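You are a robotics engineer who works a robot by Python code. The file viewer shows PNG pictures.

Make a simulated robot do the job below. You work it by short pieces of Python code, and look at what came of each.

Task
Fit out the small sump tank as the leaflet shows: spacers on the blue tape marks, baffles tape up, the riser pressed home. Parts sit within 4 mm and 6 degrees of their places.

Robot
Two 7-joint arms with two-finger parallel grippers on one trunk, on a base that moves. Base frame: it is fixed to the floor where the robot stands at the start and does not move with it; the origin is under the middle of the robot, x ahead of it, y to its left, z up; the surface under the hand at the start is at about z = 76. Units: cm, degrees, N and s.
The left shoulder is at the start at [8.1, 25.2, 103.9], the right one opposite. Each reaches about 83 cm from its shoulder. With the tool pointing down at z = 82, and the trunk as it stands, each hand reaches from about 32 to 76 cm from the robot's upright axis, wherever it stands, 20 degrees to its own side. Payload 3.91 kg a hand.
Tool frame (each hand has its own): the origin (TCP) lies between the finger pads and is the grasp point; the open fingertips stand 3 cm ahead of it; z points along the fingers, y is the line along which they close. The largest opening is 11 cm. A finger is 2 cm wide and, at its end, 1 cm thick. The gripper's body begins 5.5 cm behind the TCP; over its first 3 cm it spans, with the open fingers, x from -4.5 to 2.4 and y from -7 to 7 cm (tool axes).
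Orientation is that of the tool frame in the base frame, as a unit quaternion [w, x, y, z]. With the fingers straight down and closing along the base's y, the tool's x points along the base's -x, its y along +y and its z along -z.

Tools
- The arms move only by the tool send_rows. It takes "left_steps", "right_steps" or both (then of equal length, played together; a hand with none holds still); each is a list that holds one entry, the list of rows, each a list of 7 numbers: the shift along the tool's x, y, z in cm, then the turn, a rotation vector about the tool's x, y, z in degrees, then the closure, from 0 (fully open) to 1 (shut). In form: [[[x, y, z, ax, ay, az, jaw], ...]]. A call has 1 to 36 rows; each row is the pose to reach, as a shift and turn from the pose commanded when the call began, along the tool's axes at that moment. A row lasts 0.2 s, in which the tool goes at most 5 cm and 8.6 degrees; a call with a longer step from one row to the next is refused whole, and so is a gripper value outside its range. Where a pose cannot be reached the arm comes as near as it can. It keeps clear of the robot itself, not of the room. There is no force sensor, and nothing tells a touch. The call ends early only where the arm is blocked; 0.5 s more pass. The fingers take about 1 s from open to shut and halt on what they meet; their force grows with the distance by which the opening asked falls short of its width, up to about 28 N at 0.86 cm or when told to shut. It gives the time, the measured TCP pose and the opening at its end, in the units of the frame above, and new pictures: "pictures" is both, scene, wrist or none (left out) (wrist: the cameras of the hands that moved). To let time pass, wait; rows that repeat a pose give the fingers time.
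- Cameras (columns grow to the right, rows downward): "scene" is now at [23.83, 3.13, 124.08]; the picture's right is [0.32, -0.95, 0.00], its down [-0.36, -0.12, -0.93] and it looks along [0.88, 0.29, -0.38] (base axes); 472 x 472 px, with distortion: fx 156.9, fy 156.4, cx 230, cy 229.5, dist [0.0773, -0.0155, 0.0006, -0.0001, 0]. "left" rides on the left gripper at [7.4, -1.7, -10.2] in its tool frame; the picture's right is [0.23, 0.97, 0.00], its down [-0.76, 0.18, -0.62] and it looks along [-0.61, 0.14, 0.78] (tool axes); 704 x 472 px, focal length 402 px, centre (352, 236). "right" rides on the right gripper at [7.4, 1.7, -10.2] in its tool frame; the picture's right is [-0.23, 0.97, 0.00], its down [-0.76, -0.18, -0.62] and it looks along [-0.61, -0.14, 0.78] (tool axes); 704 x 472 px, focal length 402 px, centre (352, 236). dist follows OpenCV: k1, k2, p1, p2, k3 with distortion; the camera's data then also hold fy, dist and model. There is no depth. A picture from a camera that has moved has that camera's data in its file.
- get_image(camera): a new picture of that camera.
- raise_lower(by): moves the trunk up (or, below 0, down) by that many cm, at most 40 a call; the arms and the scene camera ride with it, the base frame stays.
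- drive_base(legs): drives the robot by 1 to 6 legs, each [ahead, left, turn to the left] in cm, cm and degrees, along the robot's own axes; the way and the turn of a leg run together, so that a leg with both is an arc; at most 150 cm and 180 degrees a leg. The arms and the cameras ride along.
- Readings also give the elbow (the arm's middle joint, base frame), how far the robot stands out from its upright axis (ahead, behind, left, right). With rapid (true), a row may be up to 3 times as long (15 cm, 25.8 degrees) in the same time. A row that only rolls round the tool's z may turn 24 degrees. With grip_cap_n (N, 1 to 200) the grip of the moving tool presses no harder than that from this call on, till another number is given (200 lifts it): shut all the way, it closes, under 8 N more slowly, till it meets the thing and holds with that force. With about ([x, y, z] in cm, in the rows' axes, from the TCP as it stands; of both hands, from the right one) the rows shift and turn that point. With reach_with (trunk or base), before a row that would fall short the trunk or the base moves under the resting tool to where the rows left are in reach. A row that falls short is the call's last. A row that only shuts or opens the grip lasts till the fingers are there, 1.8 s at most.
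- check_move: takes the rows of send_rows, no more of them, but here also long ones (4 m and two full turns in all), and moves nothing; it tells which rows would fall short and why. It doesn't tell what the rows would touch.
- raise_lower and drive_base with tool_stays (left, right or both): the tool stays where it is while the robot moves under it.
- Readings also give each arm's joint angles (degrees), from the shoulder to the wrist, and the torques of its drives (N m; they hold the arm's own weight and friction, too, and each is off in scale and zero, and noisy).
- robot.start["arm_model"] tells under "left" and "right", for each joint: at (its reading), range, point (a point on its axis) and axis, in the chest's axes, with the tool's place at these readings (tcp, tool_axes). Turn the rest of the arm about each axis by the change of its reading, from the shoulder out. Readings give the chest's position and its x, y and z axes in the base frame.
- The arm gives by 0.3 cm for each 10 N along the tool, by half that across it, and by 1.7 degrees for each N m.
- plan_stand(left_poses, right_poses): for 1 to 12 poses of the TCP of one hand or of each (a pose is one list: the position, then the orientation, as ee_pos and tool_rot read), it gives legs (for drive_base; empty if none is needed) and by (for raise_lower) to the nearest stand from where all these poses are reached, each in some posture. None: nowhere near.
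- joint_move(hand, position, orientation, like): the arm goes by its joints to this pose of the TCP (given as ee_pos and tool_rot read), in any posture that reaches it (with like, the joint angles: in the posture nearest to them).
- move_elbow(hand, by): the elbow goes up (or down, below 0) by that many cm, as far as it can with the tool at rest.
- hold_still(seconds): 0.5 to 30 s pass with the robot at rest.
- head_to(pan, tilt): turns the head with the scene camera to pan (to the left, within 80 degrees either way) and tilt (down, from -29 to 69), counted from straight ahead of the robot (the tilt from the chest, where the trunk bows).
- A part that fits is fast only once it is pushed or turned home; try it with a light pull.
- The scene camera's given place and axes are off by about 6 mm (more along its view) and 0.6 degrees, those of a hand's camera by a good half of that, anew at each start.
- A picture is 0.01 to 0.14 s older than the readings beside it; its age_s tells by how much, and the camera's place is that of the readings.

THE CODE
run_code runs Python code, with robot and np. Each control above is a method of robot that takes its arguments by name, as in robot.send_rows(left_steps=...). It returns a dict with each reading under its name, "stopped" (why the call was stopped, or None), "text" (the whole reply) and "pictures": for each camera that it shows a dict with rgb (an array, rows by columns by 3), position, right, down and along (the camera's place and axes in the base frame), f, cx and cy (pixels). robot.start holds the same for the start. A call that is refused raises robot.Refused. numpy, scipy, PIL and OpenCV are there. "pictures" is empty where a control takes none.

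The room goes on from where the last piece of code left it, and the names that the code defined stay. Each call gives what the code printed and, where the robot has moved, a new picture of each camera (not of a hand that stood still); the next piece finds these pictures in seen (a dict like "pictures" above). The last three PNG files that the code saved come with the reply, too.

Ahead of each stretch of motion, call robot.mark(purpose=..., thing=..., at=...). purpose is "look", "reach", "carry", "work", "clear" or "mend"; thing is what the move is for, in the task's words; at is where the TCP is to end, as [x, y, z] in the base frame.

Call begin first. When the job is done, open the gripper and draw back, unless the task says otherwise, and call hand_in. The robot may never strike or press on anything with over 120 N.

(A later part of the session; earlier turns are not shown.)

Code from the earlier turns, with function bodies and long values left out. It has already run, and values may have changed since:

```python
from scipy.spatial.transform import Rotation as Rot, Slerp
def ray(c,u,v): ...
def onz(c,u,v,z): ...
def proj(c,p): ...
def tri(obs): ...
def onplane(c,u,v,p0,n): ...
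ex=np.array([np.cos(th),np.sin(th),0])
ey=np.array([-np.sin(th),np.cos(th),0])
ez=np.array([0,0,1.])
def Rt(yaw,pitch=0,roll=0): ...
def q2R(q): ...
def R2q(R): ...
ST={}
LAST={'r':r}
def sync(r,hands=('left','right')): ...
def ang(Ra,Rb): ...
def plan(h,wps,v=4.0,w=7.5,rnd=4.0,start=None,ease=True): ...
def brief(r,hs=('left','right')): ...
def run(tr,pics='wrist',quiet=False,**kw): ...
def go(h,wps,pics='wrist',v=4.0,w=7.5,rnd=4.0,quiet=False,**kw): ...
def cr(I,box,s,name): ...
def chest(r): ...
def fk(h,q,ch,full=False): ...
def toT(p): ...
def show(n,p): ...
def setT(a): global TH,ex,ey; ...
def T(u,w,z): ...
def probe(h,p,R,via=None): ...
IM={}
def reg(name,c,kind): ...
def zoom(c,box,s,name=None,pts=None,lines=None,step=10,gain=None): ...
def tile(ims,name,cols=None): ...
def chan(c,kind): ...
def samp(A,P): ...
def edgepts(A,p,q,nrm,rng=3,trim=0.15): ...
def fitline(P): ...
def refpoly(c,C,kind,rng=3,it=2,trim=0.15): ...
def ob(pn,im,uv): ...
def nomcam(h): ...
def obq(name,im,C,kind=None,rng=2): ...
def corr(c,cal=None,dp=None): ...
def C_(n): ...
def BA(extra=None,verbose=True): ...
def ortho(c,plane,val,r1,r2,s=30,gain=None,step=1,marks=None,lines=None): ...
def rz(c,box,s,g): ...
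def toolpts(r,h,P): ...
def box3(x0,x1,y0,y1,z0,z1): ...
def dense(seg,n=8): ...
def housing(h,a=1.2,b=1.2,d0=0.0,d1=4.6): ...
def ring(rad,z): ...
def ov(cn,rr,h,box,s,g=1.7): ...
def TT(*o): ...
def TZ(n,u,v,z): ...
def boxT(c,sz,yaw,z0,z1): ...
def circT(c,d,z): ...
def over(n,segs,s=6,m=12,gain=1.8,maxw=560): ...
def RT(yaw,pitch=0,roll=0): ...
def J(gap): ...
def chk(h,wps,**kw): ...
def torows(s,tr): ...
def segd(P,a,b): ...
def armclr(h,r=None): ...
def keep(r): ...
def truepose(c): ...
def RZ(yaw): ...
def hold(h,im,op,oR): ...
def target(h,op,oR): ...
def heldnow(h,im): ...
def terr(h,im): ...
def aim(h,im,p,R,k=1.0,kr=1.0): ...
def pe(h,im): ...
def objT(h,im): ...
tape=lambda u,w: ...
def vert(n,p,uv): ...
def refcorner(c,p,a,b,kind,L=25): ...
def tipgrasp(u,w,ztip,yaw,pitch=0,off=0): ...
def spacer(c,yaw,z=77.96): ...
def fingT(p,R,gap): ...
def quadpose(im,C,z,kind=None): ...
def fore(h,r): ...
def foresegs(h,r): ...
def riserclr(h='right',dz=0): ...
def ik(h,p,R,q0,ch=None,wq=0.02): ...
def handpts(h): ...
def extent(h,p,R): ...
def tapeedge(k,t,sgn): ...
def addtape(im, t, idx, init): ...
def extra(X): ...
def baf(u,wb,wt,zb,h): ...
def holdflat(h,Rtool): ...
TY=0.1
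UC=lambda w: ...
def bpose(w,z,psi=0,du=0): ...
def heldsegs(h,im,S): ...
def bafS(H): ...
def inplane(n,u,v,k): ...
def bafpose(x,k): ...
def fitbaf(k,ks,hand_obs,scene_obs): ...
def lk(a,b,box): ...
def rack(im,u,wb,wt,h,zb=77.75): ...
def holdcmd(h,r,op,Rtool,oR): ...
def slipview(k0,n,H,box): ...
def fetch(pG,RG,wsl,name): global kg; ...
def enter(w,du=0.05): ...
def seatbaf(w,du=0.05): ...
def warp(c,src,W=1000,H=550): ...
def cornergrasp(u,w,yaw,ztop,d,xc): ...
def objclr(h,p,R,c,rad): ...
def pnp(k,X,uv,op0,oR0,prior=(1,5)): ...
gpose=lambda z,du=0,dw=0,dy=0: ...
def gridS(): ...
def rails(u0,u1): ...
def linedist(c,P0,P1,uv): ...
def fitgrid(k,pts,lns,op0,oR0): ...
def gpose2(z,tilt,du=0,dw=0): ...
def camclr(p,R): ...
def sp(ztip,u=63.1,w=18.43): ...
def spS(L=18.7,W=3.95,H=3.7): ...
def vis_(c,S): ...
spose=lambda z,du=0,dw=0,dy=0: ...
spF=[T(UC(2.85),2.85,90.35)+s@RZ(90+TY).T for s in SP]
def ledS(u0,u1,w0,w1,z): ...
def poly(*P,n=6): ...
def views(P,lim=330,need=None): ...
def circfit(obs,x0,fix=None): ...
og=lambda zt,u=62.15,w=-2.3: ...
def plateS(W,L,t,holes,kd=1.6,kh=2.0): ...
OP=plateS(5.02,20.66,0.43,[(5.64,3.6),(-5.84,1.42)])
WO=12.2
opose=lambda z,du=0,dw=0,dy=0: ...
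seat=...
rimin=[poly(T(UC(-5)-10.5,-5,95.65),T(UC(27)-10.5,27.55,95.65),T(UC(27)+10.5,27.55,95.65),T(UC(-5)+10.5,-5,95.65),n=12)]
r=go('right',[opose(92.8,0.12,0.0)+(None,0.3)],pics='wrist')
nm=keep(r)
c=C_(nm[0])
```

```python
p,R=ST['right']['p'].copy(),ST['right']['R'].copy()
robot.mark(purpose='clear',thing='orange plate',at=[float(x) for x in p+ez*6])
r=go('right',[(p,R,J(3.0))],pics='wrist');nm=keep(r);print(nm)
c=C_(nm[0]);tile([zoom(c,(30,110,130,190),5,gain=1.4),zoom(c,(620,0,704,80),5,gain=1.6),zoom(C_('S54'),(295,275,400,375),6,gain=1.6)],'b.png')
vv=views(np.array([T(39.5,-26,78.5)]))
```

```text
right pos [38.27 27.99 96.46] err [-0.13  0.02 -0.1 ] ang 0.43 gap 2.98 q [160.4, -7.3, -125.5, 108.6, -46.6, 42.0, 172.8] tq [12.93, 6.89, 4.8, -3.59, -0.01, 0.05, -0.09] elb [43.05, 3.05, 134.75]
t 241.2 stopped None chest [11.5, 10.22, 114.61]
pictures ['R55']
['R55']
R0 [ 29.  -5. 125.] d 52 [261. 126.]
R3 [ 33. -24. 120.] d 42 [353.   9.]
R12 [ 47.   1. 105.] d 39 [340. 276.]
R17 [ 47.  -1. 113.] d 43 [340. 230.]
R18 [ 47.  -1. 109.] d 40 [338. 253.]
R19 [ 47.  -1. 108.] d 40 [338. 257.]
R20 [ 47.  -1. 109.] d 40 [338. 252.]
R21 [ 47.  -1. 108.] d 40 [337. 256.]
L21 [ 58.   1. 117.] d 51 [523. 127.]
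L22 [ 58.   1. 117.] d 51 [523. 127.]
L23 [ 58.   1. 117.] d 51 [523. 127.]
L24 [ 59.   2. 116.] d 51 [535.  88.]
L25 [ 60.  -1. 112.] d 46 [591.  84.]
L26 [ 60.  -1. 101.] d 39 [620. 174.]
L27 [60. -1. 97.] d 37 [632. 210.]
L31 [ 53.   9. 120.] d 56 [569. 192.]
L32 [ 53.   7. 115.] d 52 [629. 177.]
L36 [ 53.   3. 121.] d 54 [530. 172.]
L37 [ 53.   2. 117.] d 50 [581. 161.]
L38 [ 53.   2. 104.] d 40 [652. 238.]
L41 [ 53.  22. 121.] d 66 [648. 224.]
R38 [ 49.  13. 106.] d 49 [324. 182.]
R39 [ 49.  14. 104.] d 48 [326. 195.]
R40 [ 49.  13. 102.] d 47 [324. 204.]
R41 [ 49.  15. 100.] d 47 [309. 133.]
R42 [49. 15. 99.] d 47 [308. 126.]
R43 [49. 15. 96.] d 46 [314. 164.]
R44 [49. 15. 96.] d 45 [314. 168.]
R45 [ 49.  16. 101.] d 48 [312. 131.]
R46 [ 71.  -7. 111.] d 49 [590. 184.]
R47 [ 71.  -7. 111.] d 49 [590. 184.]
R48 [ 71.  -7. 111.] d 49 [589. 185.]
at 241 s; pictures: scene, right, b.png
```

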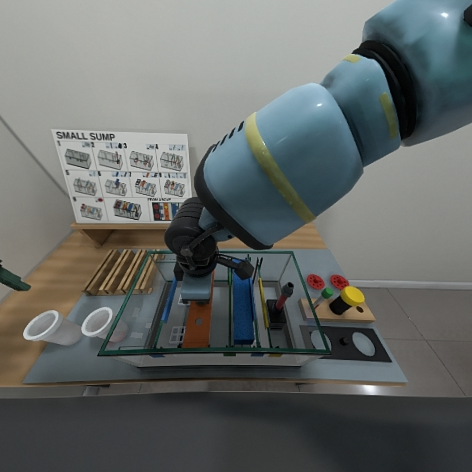

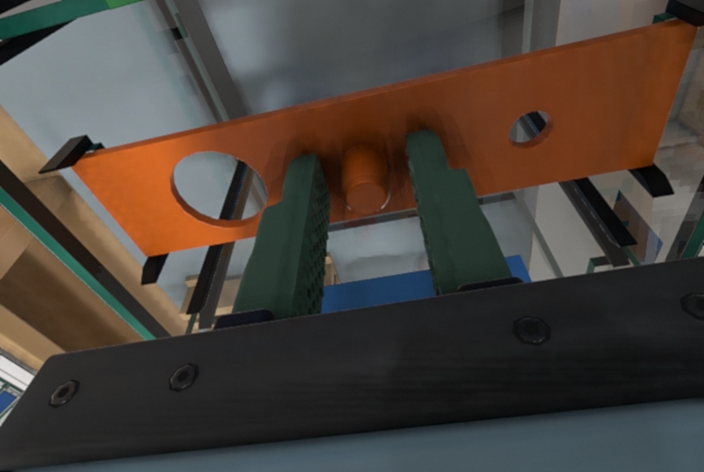

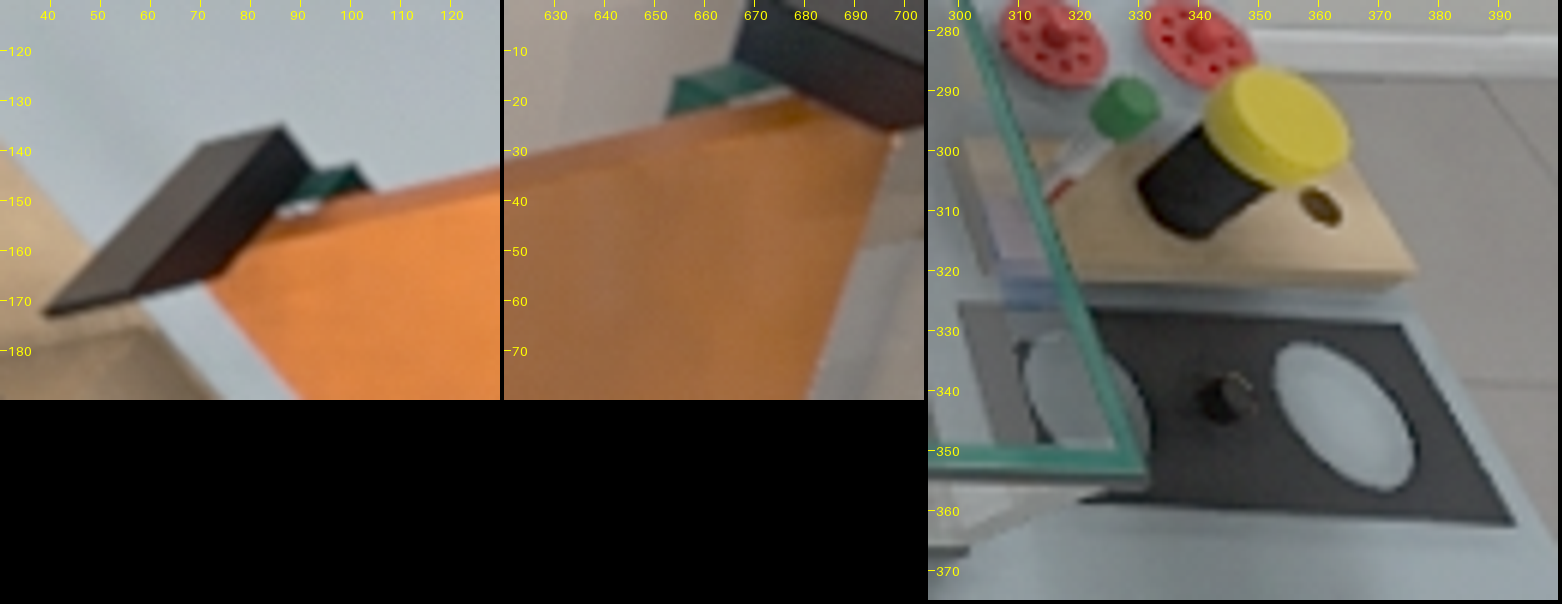

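```python
Pq=[TZ('S54',*uv,77.13).round(2) for uv in((374,329),(393,362.5),(299.5,325))];print(Pq,'knob',TZ('S54',343.5,342,77.2))
cb=(Pq[1]+Pq[2])/2;d=Pq[2]-Pq[0];yb=np.degrees(np.arctan2(d[1],d[0]))-90;print(cb,yb,np.linalg.norm(d),np.linalg.norm(Pq[1]-Pq[0]))
bg=lambda zt,u=cb[0],w=cb[1],y=yb:tipgrasp(u,w,zt,y,0)
p,R=ST['right']['p'].copy(),ST['right']['R'].copy()
wr=[(p+ez*4.5,R,None,2),(T(44.5,4,104),RT(-225),None),(T(42,-10,104),RT(-135),None),(T(40,-24,102),RT(-45),None),(bg(92)[0],bg(92)[1],J(3.4)),bg(81.5)+(J(3.4),3)]
chk('right',wr+[bg(77.5)+(None,)]);print(len(plan('right',wr,w=8.2)))
tr=plan('right',wr,w=8.2)
for t in tr[::3]: print(toT(t[0]).round(1),'riser',objclr('right',t[0],t[1],(45.87,-7.67),1.4),'heater',objclr('right',t[0],t[1],(47.95,-26.4),2.2))
```

```text
[array([ 43.8 , -35.73,  77.13]), array([ 36.63, -35.59,  77.13]), array([ 44.03, -15.06,  77.13])] knob [ 40.4  -25.57  77.2 ]
[ 40.33 -25.33  77.13] -0.6375174381883681 20.671279592710263 7.171366675885421
right 36 right hand would fall short: row 25, 26, 27, 28, 29, 30, 31, 32, 33, 34, 35 (row 25: joint 4 at its end (1 is at the shoulder); short by 1.2 cm and 7.0 degrees; another posture of the arm reaches the last pose; with reach_with the robot looks for a place from which the rows are in reach)
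39
[46.  11.9 97.5] riser (np.float64(7.27), np.float64(7.19)) heater (np.float64(25.31), np.float64(25.23))
[ 45.5   9.4 102. ] riser (np.float64(4.99), np.float64(4.82)) heater (np.float64(22.96), np.float64(22.76))
[ 44.7   5.2 103.5] riser (np.float64(2.35), np.float64(3.97)) heater (np.float64(19.6), np.float64(20.37))
[ 44.    1.2 104. ] riser (np.float64(2.16), np.float64(5.46)) heater (np.float64(18.22), np.float64(19.75))
[ 43.3  -2.5 104. ] riser (np.float64(-0.5), np.float64(6.52)) heater (np.float64(15.93), np.float64(20.08))
[ 42.7  -6.3 104. ] riser (np.float64(-0.35), np.float64(6.14)) heater (np.float64(12.65), np.float64(20.42))
[ 42.  -10.1 103.9] riser (np.float64(0.62), np.float64(4.22)) heater (np.float64(8.92), np.float64(20.18))
[ 41.5 -13.8 103.5] riser (np.float64(-0.76), np.float64(1.3)) heater (np.float64(6.31), np.float64(19.2))
[ 40.9 -17.6 102.9] riser (np.float64(0.76), np.float64(2.54)) heater (np.float64(4.57), np.float64(17.63))
[ 40.4 -21.4 102.4] riser (np.float64(6.45), np.float64(8.21)) heater (np.float64(2.23), np.float64(15.99))
[ 40.1 -24.1 100.8] riser (np.float64(9.8), np.float64(14.14)) heater (np.float64(1.23), np.float64(15.47))
[ 40.2 -24.9  97. ] riser (np.float64(10.91), np.float64(18.61)) heater (np.float64(1.14), np.float64(15.69))
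[ 40.3 -25.3  88.9] riser (np.float64(10.87), np.float64(20.78)) heater (np.float64(0.93), np.float64(15.64))
at 241 s; pictures: scene
```

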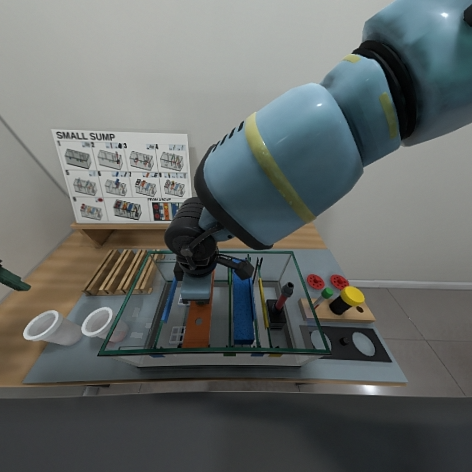

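```python
print({k:v for k,v in LAST['r'].items() if k not in('text','pictures')})
r=go('right',[(p+ez*4.5,R,None,2),(T(45.5,9,104),RT(-250),None)],pics='wrist',rnd=1.5);nm=keep(r);print(nm)
opF=[T(UC(WO),WO,92.65)+s@RZ(-90+TY).T for s in OP]
c=C_(nm[0]);zoom(c,(0,0,704,330),2,'a.png',lines=vis_(c,opF),gain=1.3,step=50)
```

```text
{'stopped': None, 'time': 241.2, 'left_ee_pos': [21.04, 60.73, 100.09], 'left_tool_rot': [-0.002, 0.563, 0.826, 0.0], 'left_finger_gap': 7.48, 'left_joint angles': [140.6, 96.0, -101.4, 131.1, 96.4, -101.1, -54.3], 'left_joint torques': [5.38, -3.49, 6.12, -0.03, -0.1, 0.03, -0.16], 'left_elbow': [-8.82, 65.14, 112.79], 'right_ee_pos': [38.27, 27.99, 96.46], 'right_tool_rot': [-0.024, 0.829, -0.558, -0.036], 'right_finger_gap': 2.98, 'right_joint angles': [160.4, -7.3, -125.5, 108.6, -46.6, 42.0, 172.8], 'right_joint torques': [12.93, 6.89, 4.8, -3.59, -0.01, 0.05, -0.09], 'right_elbow': [43.05, 3.05, 134.75], "right joints allow a turn about the tool's z of": [0.0, -360.0], 'trunk travel left (down, up)': [-40.1, 11.4], 'robot x, y, heading': [7.41, 8.17, 21.7], 'stands out': [41.6, 29.1, 65.4, 31.4], 'chest position': [11.5, 10.22, 114.61], 'chest axes': [[0.8292, 0.3312, -0.4503], [-0.371, 0.9286, 0.0], [0.4181, 0.167, 0.8929]], 'head pan, tilt': [0.0, 45.1], 'bad': False}
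right pos [ 39.12  24.97 103.86] err [ 0.08 -0.08 -0.14] ang 0.38 gap 2.98 q [162.8, 1.9, -116.6, 109.6, -47.4, 58.9, 154.3] tq [12.75, 5.49, 5.16, -3.91, -0.1, -0.08, -0.01] elb [44.18, -2.25, 136.87]
t 242.9 stopped None chest [11.53, 10.29, 114.64]
pictures ['R56']
['R56']
at 243 s; pictures: scene, right, a.png
```

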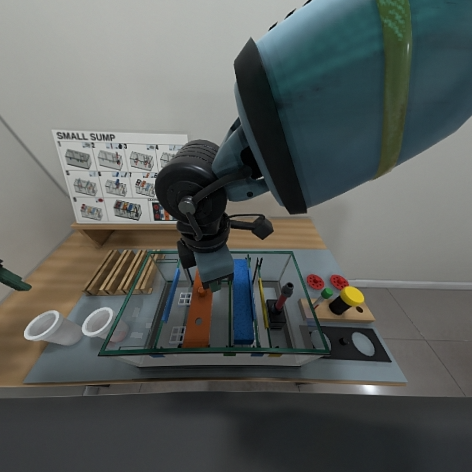

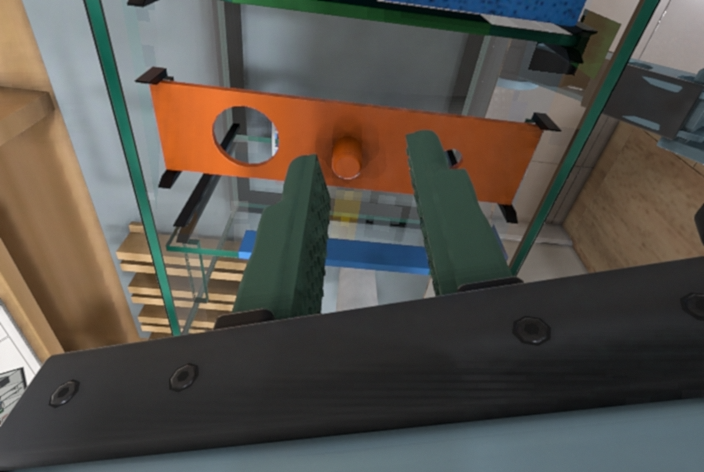

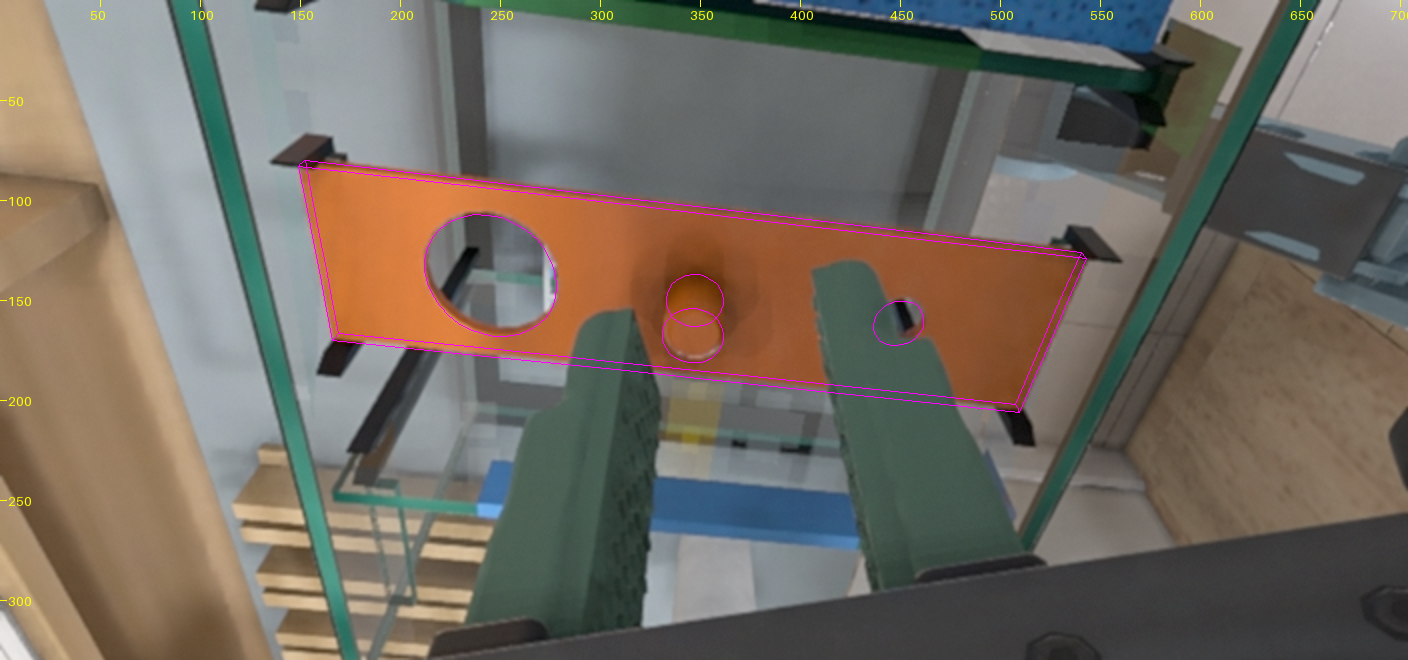

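```python
robot.mark(purpose='reach',thing='black plate',at=[float(x) for x in bg(77.5)[0]])
b0=np.array(LAST['r']['robot x, y, heading'])
r=robot.drive_base(legs=[[-6,0,0]]);LAST['r']=r;nm=keep(r);print(nm,r['stopped'])
b1=np.array(r['robot x, y, heading']);print(b0,b1)
Rz_=Rot.from_euler('z',b1[2]-b0[2],degrees=True).as_matrix()
for h in ST:
    ST[h]['p']=Rz_@(ST[h]['p']-np.r_[b0[:2],0])+np.r_[b1[:2],0];ST[h]['R']=Rz_@ST[h]['R']
    print(h,toT(ST[h]['p']),np.array(r[h+'_ee_pos'])-ST[h]['p'],ang(ST[h]['R'],q2R(r[h+'_tool_rot'])))
c=C_(nm[0]);zoom(c,(80,220,400,380),4,'a.png',lines=vis_(c,opF+rimin+spF),gain=1.3,step=20)
```

```text
pictures ['S58']
['S58'] None
[ 7.41  8.18 21.7 ] [ 1.68  6.36 21.7 ]
left [ 35.9   49.31 100.  ] [ 0.13 -0.51  0.22] 0.23613648600894593
right [ 39.5    9.41 104.  ] [ 0.   -0.62 -0.01] 0.38345067573301506
at 244 s; pictures: scene, right, left, a.png
```

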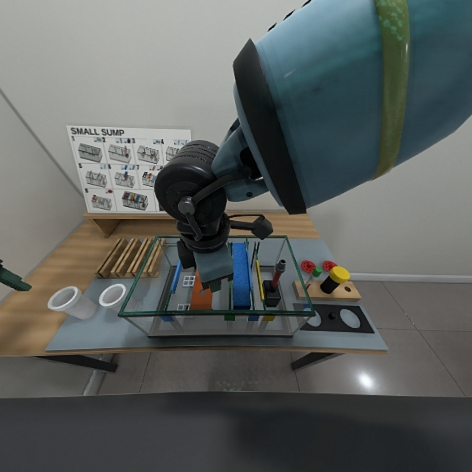

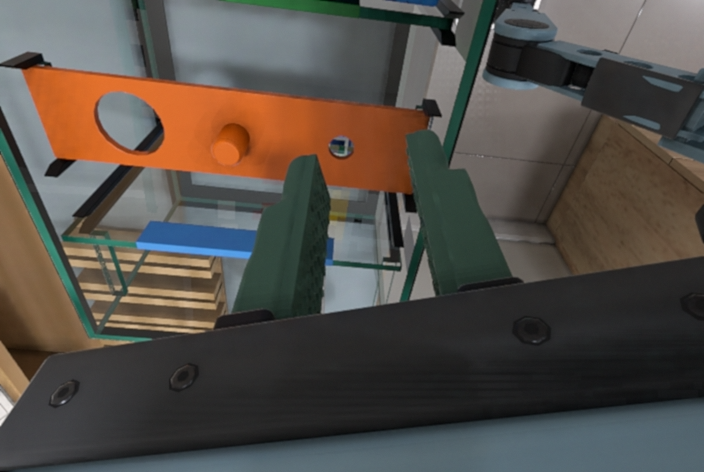

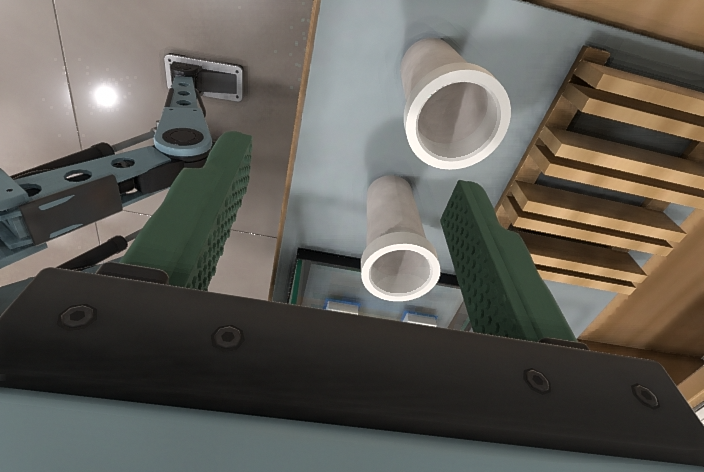

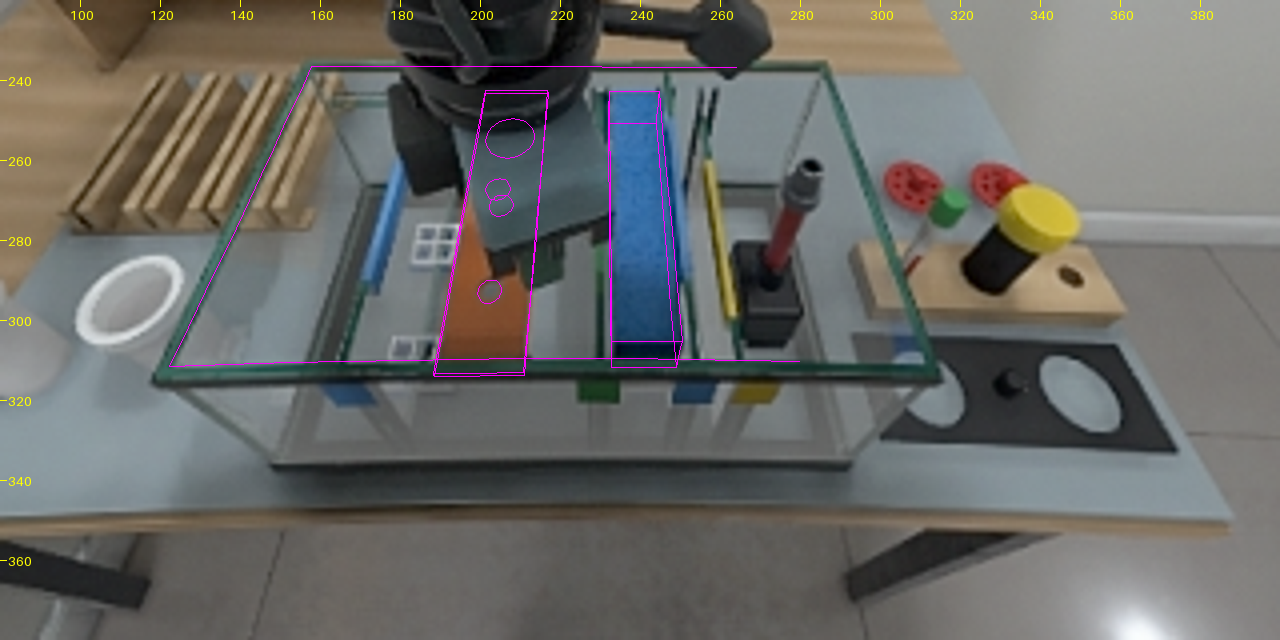

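```python
for h in ST: ST[h]['p']=ST[h]['p']+np.array([0.03,-0.46,0])
n1=keep(robot.get_image(camera='right'));n2=keep(robot.get_image(camera='left'))
for n in n1+n2:
    p,R=truepose(IM[n]);h=IM[n]['kind'];print(n,toT(p),toT(ST[h]['p']),np.degrees(Rot.from_matrix(R@ST[h]['R'].T).as_rotvec()))
c=C_(n1[0]);zoom(c,(0,0,704,330),2,'a.png',lines=vis_(c,opF),gain=1.3,step=50)
Pq=[TZ('S58',*uv,77.13).round(2) for uv in((359,306),(374.3,332.7),(299.5,330),(292.5,303))];print(Pq)
wr=[(T(40,-2,104),RT(-180),None),(T(40,-14,104),RT(-100),None),(T(40,-24,100),RT(-30),None),(bg(91)[0],bg(91)[1],J(3.4)),bg(81.5)+(J(3.4),3)]
chk('right',wr+[bg(77.5)+(None,)])
tr=plan('right',wr,w=8.3);print(len(tr))
for t in tr[::3]: print(toT(t[0]).round(1),'riser',objclr('right',t[0],t[1],(45.87,-7.67),1.4),'heater',objclr('right',t[0],t[1],(47.95,-26.4),2.2))
```

```text
pictures ['R57']
pictures ['L53']
R57 [ 39.24   8.91 103.88] [ 39.36   8.97 104.  ] [ 0.03 -0.33 -0.22]
L53 [ 35.6   48.76 100.17] [ 35.76  48.87 100.  ] [ 0.    0.11 -0.04]
[array([ 43.85, -35.61,  77.13]), array([ 36.77, -35.54,  77.13]), array([ 36.65, -14.83,  77.13]), array([ 44.07, -15.04,  77.13])]
right 36 every row is in reach
34
[ 39.4   8.3 104. ] riser (np.float64(5.76), np.float64(5.92)) heater (np.float64(23.44), np.float64(23.42))
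[ 39.6   4.5 104. ] riser (np.float64(2.11), np.float64(2.86)) heater (np.float64(20.04), np.float64(20.87))
[ 39.8   0.6 104. ] riser (np.float64(1.61), np.float64(3.48)) heater (np.float64(18.77), np.float64(20.34))
[ 40.   -3.2 104. ] riser (np.float64(1.37), np.float64(4.57)) heater (np.float64(16.22), np.float64(20.82))
[ 40.   -6.9 104. ] riser (np.float64(0.66), np.float64(4.47)) heater (np.float64(12.78), np.float64(21.31))
[ 40.  -10.6 104. ] riser (np.float64(-0.49), np.float64(3.27)) heater (np.float64(9.32), np.float64(21.13))
[ 40.  -14.3 103.8] riser (np.float64(0.5), np.float64(2.74)) heater (np.float64(7.11), np.float64(20.14))
[ 40.  -17.8 102.5] riser (np.float64(3.87), np.float64(5.68)) heater (np.float64(4.8), np.float64(18.61))
[ 40.  -21.3 101.1] riser (np.float64(7.18), np.float64(10.83)) heater (np.float64(2.48), np.float64(16.89))
[ 40.1 -24.2  98.7] riser (np.float64(10.21), np.float64(16.47)) heater (np.float64(1.41), np.float64(15.91))
[ 40.3 -25.3  92. ] riser (np.float64(10.85), np.float64(20.63)) heater (np.float64(0.96), np.float64(15.65))
[ 40.3 -25.3  84.5] riser (np.float64(10.87), np.float64(20.78)) heater (np.float64(0.93), np.float64(15.64))
at 244 s; pictures: scene, a.png
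```

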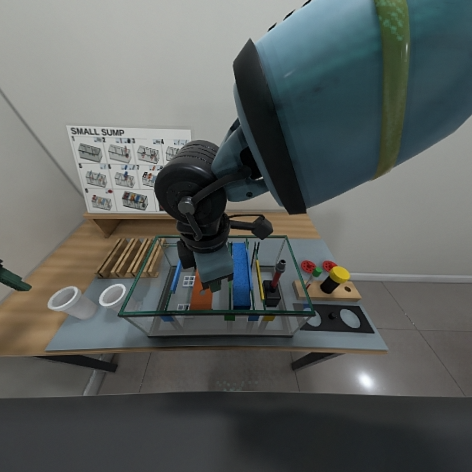

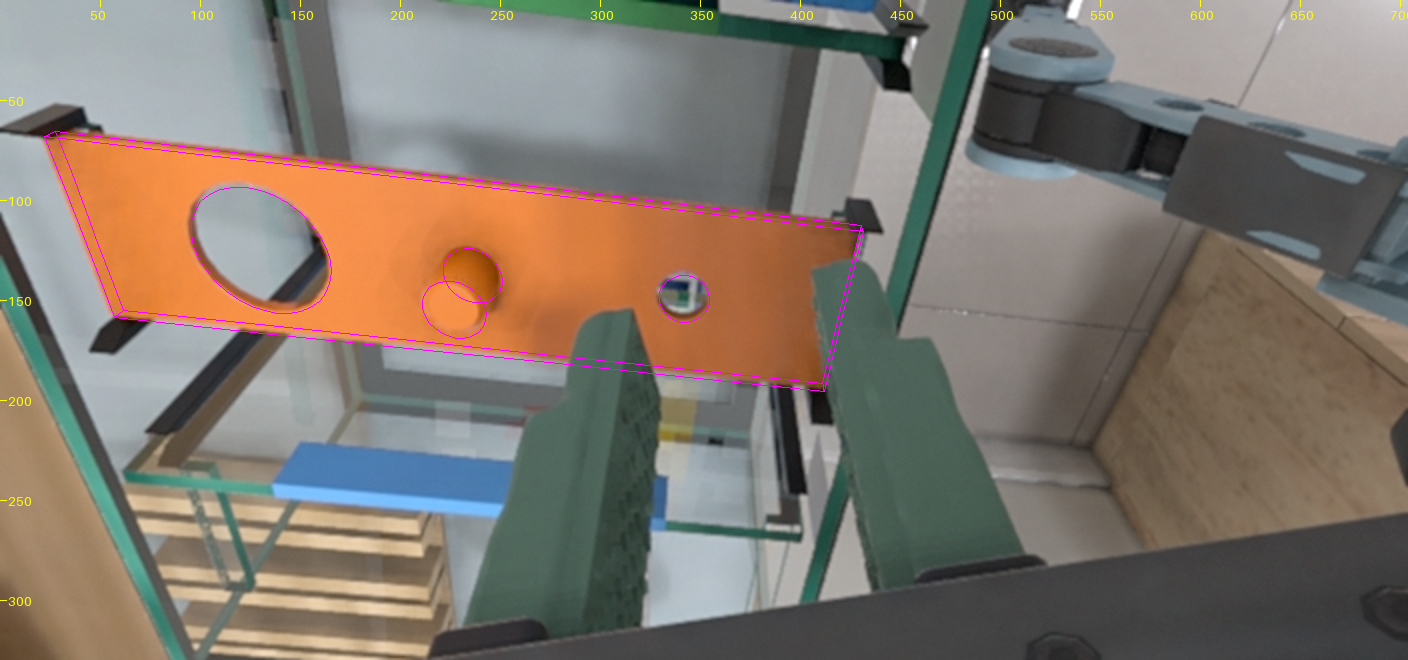

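```python
bg=lambda zt,u=40.35,w=-25.28,y=-0.4:tipgrasp(u,w,zt,y,5)
wr=[(T(40,-2,104),RT(-180),None),(T(40,-14,104),RT(-100),None),(T(39.7,-24,100),RT(-30,2),None),(bg(91)[0]-ex*0.3,bg(91)[1],J(3.4)),bg(81.5)+(J(3.4),3)]
chk('right',wr+[bg(77.5)+(None,)]);print(objclr('right',*bg(77.5),(47.95,-26.4),2.2))
r=go('right',wr,pics='both',w=8.3);nm=keep(r);print(nm);armclr('right')
```

```text
right 36 every row is in reach
(np.float64(1.67), np.float64(17.09))
right pos [46.53 -8.77 84.39] err [-0.03  0.06 -0.1 ] ang 0.35 gap 3.37 q [117.2, 72.0, -113.3, 134.4, -111.1, 71.7, -112.8] tq [10.19, 1.75, 6.75, 2.26, -0.07, 0.02, -0.08] elb [40.33, -38.53, 112.67]
t 251.4 stopped None chest [5.89, 7.93, 114.53]
pictures ['S59', 'R58']
['S59', 'R58']
 arm: elbow [ 23. -51. 113.] wrist [ 38. -25. 103.] forearm axis to rim 15.3 TCP [ 40.08 -25.21  84.39]
at 251 s; pictures: scene, right
```

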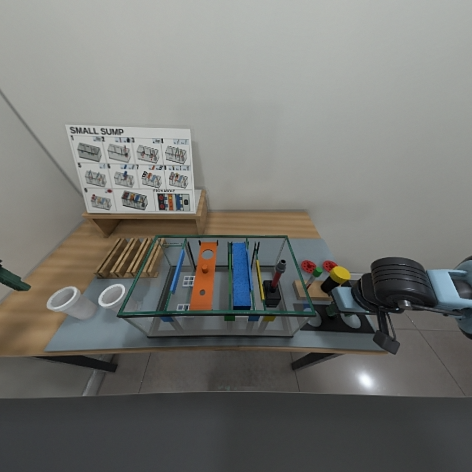

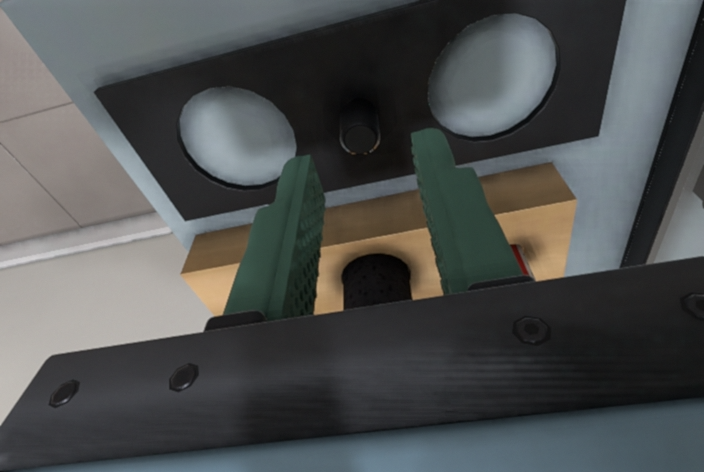

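```python
c=C_('R58')
tile([zoom(c,(85,70,310,235),3.6,gain=2.2,step=20),zoom(c,(410,0,640,150),3.6,gain=2.2,step=20)],'a.png',cols=2)
zoom(C_('S59'),(110,228,200,325),9,'b.png',gain=1.3)
```

```text
at 251 s; pictures: a.png, b.png
```

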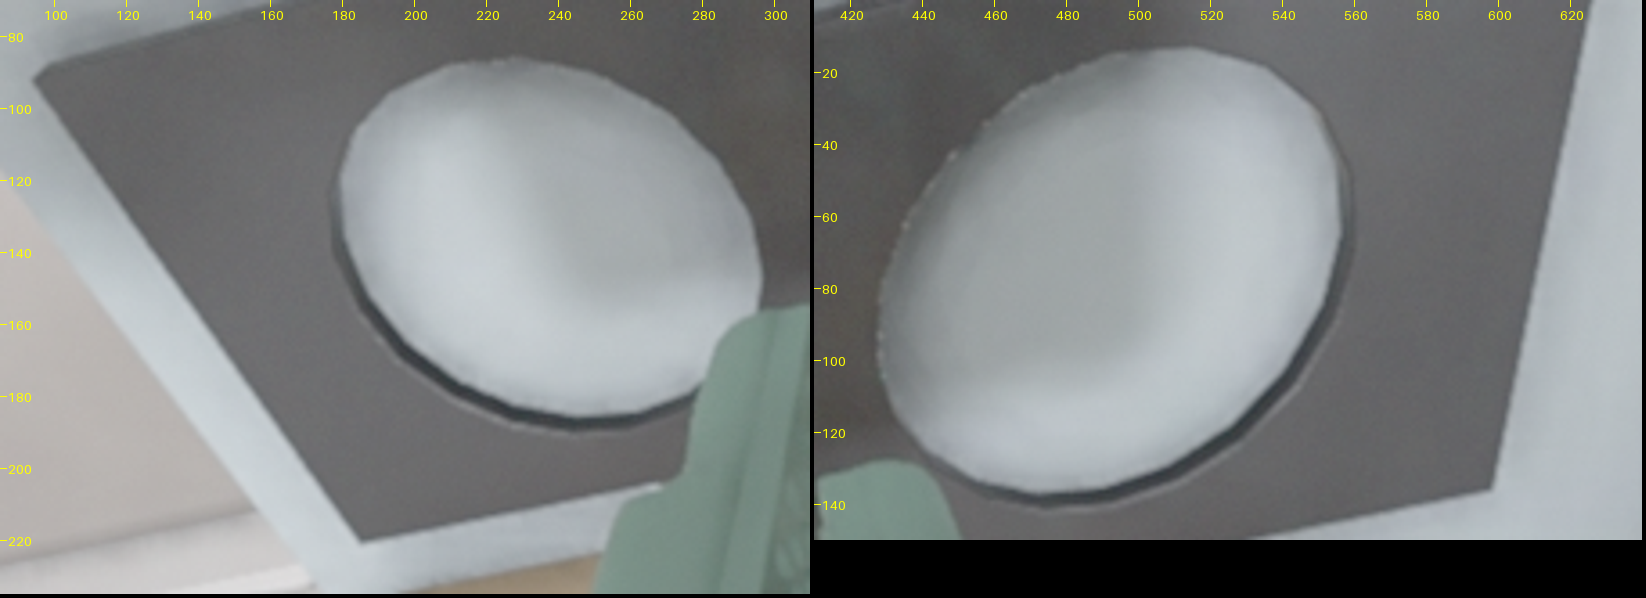

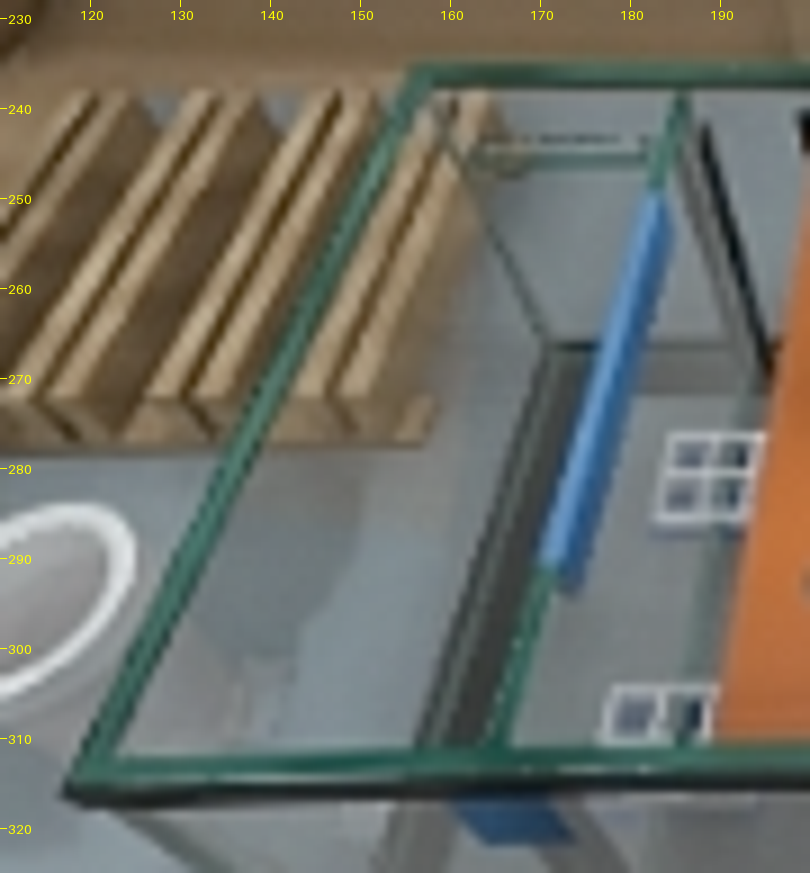

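```python
ZP=77.12
Pq=[TZ('R58',*uv,ZP) for uv in((93.8,92.3),(185.3,221.3),(598.5,135.7),(625.8,0))];print(np.round(Pq,2),'bottom',TZ('R58',98.5,87.5,76.7))
d=Pq[2]-Pq[1];yb=np.degrees(np.arctan2(d[1],d[0]))-90;cb=(Pq[0]+Pq[2])/2;print(cb,yb,np.linalg.norm(d),np.linalg.norm(Pq[1]-Pq[0]))
h1=circfit({'R58':[(176.5,125),(228,86),(296.8,147),(245,190),(193,96),(196,169),(272,102)]},(40,-30,5,ZP),fix=ZP)
h2=circfit({'R58':[(427.3,97),(514,12.8),(560,55),(474,141.2),(543,106),(449,42)]},(40,-20,5,ZP),fix=ZP)
tile([zoom(c,(330,85,395,165),8,gain=2.6,step=10,lines=[proj(c,circT(cb,1.6,z)) for z in(77.12,79.12)])],'a.png')
p,R=truepose(IM['R58']);off=toT(p)-toT(ST['right']['p']);print('offset',off)
```

```text
[[ 36.57 -35.59  77.12]
 [ 43.83 -35.62  77.12]
 [ 43.93 -15.03  77.12]
 [ 38.34 -15.    77.12]] bottom [ 36.55 -35.57  76.7 ]
[ 40.25 -25.31  77.12] -0.26500933465584353 20.589313747801597 7.262927946246074
circle [ 40.21 -30.91   5.28  77.12] rms 0.008
circle [ 40.29 -19.7    5.26  77.12] rms 0.016
offset [-0.03  0.12 -0.3 ]
at 251 s; pictures: a.png
```

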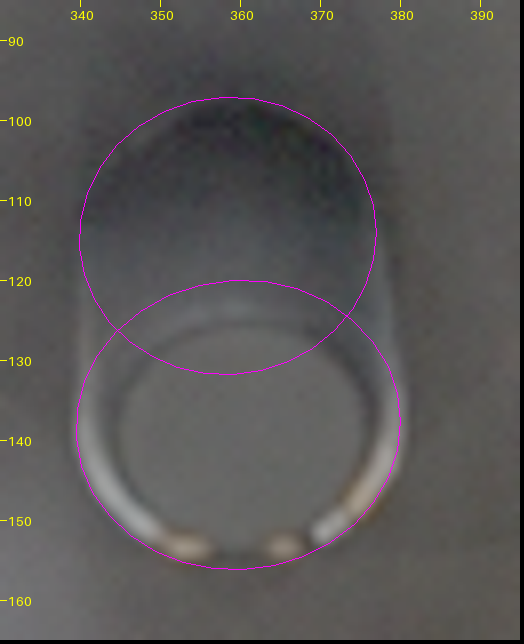

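```python
pg,Rg=bg(77.58,40.27,-25.38,-0.27)
r=go('right',[(pg,Rg,J(2.8))],pics=None,v=1.5)
r=go('right',[(pg,Rg,J(0.6))],pics='wrist');nm=keep(r);print(nm)
BP=plateS(7.3,20.66,0.43,[(5.63,5.3),(-5.63,5.3)])
bpw=[T(40.25,-25.31,76.7)+s@RZ(-0.27).T for s in BP]
c=C_(nm[0]);zoom(c,(0,0,704,330),2,'a.png',lines=vis_(c,bpw),gain=2,step=50)
```

```text
right pos [46.64 -8.81 80.48] err [ 0.11  0.14 -0.09] ang 0.5 gap 2.79 q [113.7, 69.6, -117.3, 131.5, -117.3, 66.6, -111.0] tq [8.99, 2.15, 5.3, 2.68, 0.06, -0.08, -0.09] elb [40.99, -37.7, 111.71]
t 252.7 stopped None chest [5.87, 7.93, 114.55]
right pos [46.62 -8.81 80.49] err [ 0.09  0.14 -0.08] ang 0.16 gap 1.48 q [113.8, 69.4, -117.2, 131.3, -116.7, 66.9, -111.3] tq [9.08, 1.53, 5.64, 2.51, 0.1, -0.07, -0.12] elb [41.13, -37.44, 111.58]
t 253.3 stopped None chest [5.89, 7.94, 114.54]
pictures ['R59']
['R59']
at 253 s; pictures: scene, right, a.png
```

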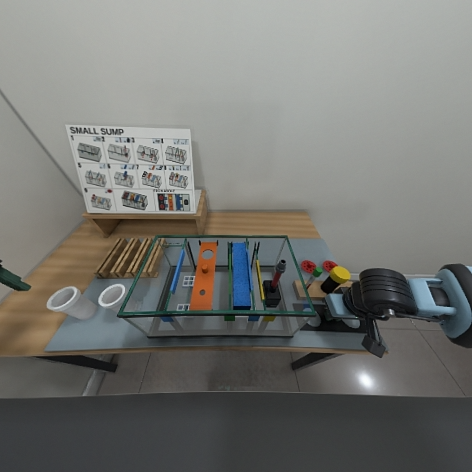

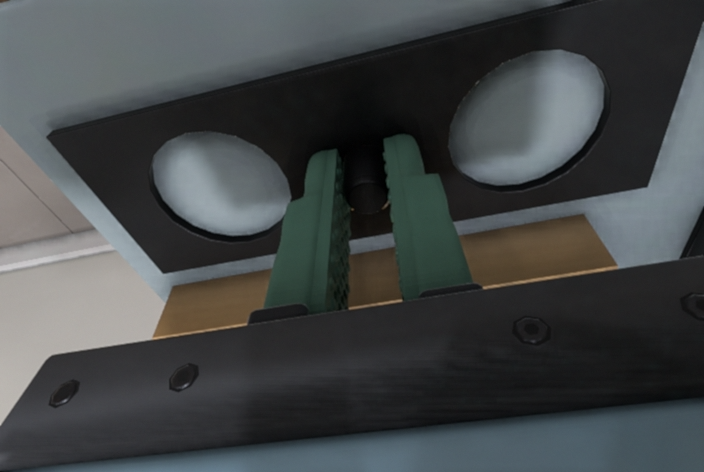

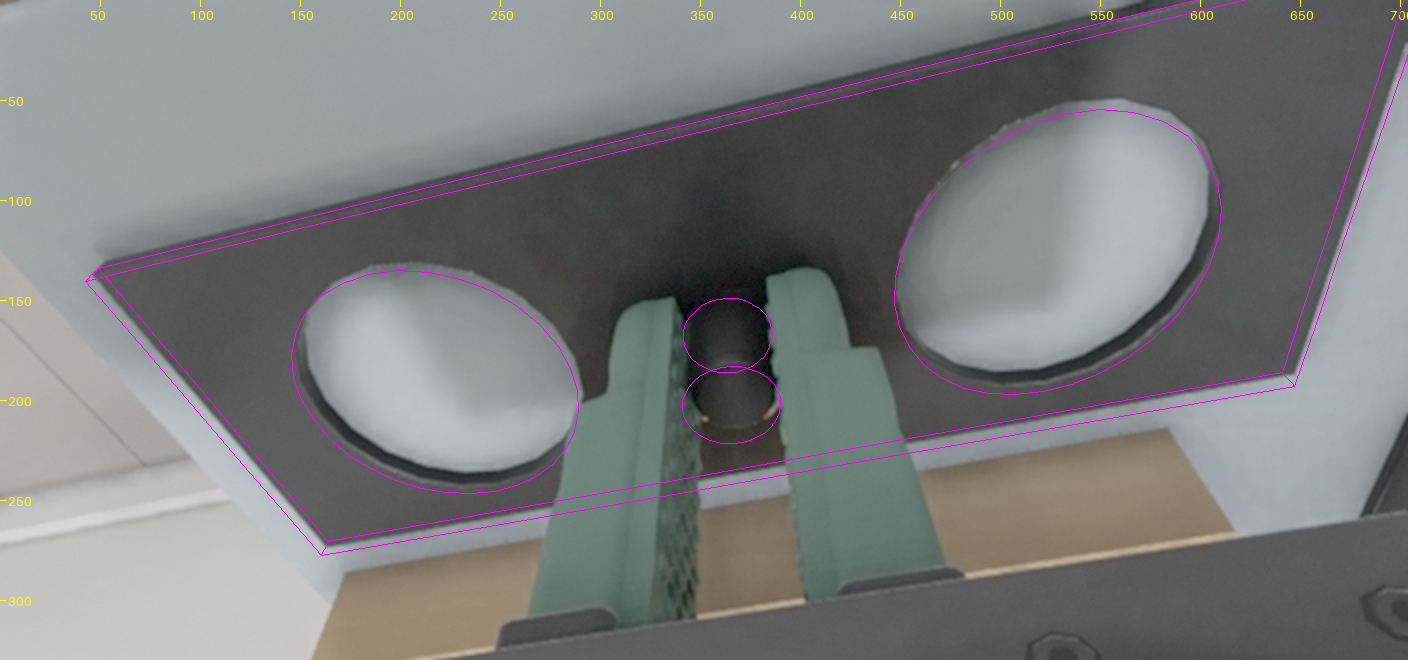

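```python
c=C_('R59')
k1=refcorner(c,(163,273),(47,135.5),(647,187),'dark',60);k2=refcorner(c,(647,187),(163,273),(702,22),'dark',60);print(k1,k2)
X=[(-3.65,-10.33,0.43),(3.65,-10.33,0.43),(3.65,10.33,0.43)]
op_,oR_=pnp('R59',X,[(46.7,136),k1,k2],T(40.15,-25.3,76.6),RZ(-0.27),prior=(0.3,0.5))
hold('right','R59',op_,oR_)
zoom(c,(0,0,704,330),2,'a.png',lines=vis_(c,heldsegs('right','R59',BP)),gain=2,step=50)
WB=23.75
bpose=lambda z,du=0,dw=0,dy=0:target('right',T(UC(WB)+du,WB+dw,z),RZ(-90+TY+dy))
wr=[(pg+ez*1.0,Rg,None,0.6),(pg+ez*10-ex*0.4,Rg,None,3),(pg+ez*24-ex*0.2,Rg,None,3.5),bpose(100)+(None,3.8),bpose(96.35)+(None,1.5)]
chk('right',wr+[bpose(92.7)+(None,)])
```

```text
[163.31 273.91] [647.62 187.09]
pnp [ 40.18 -25.22  76.5 ] [-0.13 -0.11 -0.13] res [-0.1 -0.   0.1 -0.  -0.   0.1]
in hand [ 0.08 -0.    3.76]
right 25 right hand would fall short: row 21, 22, 23, 24, 25 (row 21: the arm would meet the robot's body; short by 1.3 cm and 2.0 degrees; no clear posture reaches the last pose from here; it does with the base 7.1 cm ahead and 7.1 to the left; it does with the tool turned by [6.0, 14.0, -1.0] degrees about the base axes; with reach_with the robot looks for a place from which the rows are in reach)
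at 253 s; pictures: scene, a.png
```

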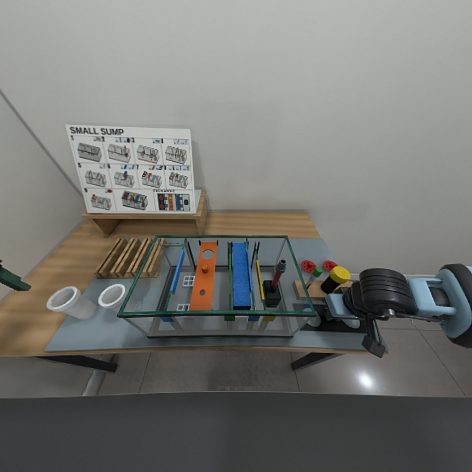

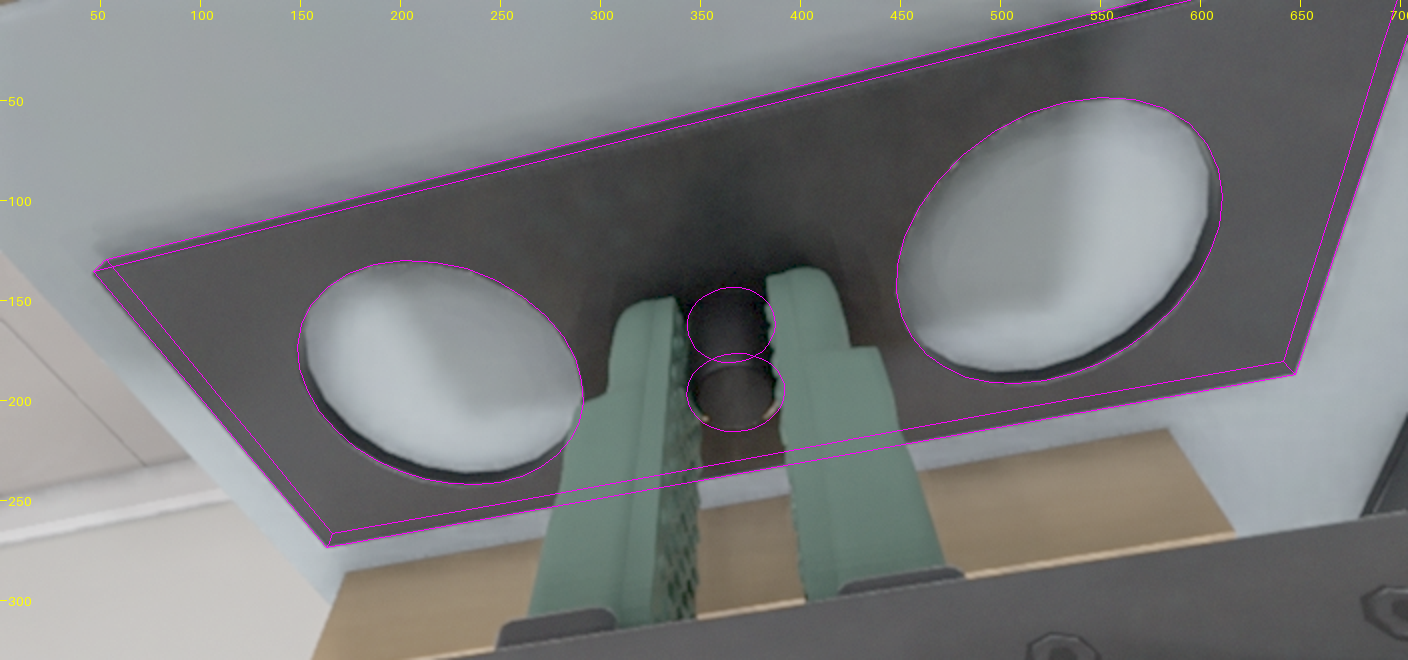

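```python
def pq(p,R):
    q=Rot.from_matrix(R).as_quat();return [float(x) for x in np.r_[p,q[3],q[:3]]]
rp=[pq(*bpose(100)),pq(*bpose(92.7)),pq(T(47.95,-26.4,91),RT(-90)),pq(T(51.5,12.2,110),RT(-90)),pq(T(40.1,12.2,112),RT(-90)),pq(T(57.3,-33,81),RT(-180)),pq(T(40.3,23.75,99),RT(-180)),pq(T(40.3,23.75,104),RT(-180)),pq(T(51.5,23.75,99),RT(-180))]
lp=[pq(T(42,37,90),RT(-90)),pq(T(40.3,23.75,110),RT(-90)),pq(T(51.5,23.75,110),RT(-90))]
r_=robot.plan_stand(left_poses=lp,right_poses=rp);print(r_['text'][:600])
r_=robot.plan_stand(right_poses=rp[:2]);print(r_['text'][:600])
# what would the same path look like after a sideways drive? (emulated by shifting the targets)
for dl,da in ((8,0),(12,0),(15,0)):
    sh=-ey*dl-ex*da
    w2=[(pg+ez*24,Rg,None,3.5)]+[(bpose(z)[0]+sh,bpose(z)[1],None) for z in(100,92.7)]
    print(dl,da);chk('right',w2)
```

```text
legs: [[7.5, 15.0, 0.0]]
by: 0.0
legs: [[7.5, 7.5, 0.0]]
by: 0.0
8 0
right 21 every row is in reach
12 0
right 21 every row is in reach
15 0
right 21 every row is in reach
at 253 s; pictures: scene
```

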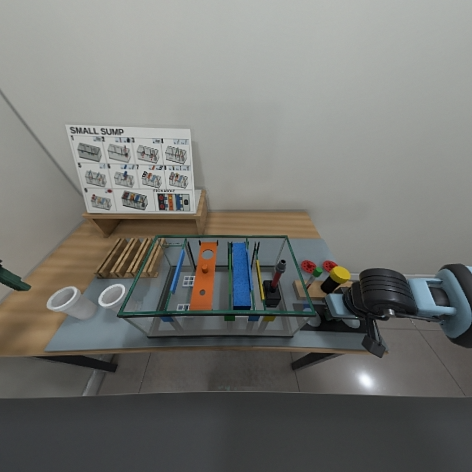

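```python
for dl,da in ((15,0),(15,3)):
    sh=-ey*dl-ex*da;print(dl,da)
    chk('right',[(pg+ez*24,Rg,None),(T(50,-5,106)+sh,RT(-90),None),(T(40.3,23.75,104)+sh,RT(-90),None),(T(40.3,23.75,98)+sh,RT(-90),None)])
    chk('right',[(pg+ez*24,Rg,None),(T(50,-5,106)+sh,RT(-150),None),(T(40.3,23.75,104)+sh,RT(-180),None),(T(40.3,23.75,98)+sh,RT(-180),None)])
    chk('right',[(pg+ez*24,Rg,None),(T(50,-15,112)+sh,RT(-90),None),(T(40.1,12.2,112)+sh,RT(-90),None),(T(40.1,12.2,98)+sh,RT(-90),None)])
    chk('left',[(T(41.9,48.9,100)+sh,RT(-90),None),(T(41.9,48.9,90)+sh,RT(-90),None),(T(41.9,48.9,110)+sh,RT(-90),None),(T(40.3,23.75,110)+sh,RT(-90),None),(T(40.3,23.75,96)+sh,RT(-90),None)])
```

```text
15 0
right 27 every row is in reach
right 35 every row is in reach
right 29 every row is in reach
left 21 every row is in reach
15 3
right 27 every row is in reach
right 35 every row is in reach
right 29 every row is in reach
left 20 every row is in reach
at 253 s; pictures: scene
```

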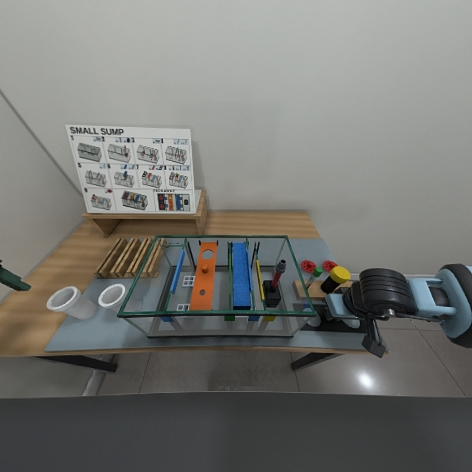

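```python
robot.mark(purpose='carry',thing='black plate',at=[float(x) for x in bpose(92.7)[0]])
r=go('right',[(pg+ez*1.0,Rg,None,0.6),(pg+ez*10-ex*0.4,Rg,None,3),(pg+ez*24.5,Rg,None,3.5)],pics='wrist',rnd=2);nm=keep(r);print(nm);objT('right',nm[0])
c=C_(nm[0]);zoom(c,(0,0,704,330),2,'a.png',lines=vis_(c,heldsegs('right',nm[0],BP)),gain=2,step=50)
```

```text
right pos [ 46.42  -8.97 104.57] err [-0.11 -0.02 -0.5 ] ang 0.19 gap 1.48 q [141.5, 73.5, -96.8, 135.0, -77.1, 94.9, -117.8] tq [9.61, -3.07, 7.27, -1.84, -0.03, 0.05, -0.04] elb [38.79, -39.3, 119.0]
t 255.8 stopped None chest [5.78, 8.07, 115.04]
pictures ['R60']
['R60']
held at [ 40.19 -25.26 100.87] rot [-0.08 -0.17 -0.18]
at 256 s; pictures: scene, right, a.png
```

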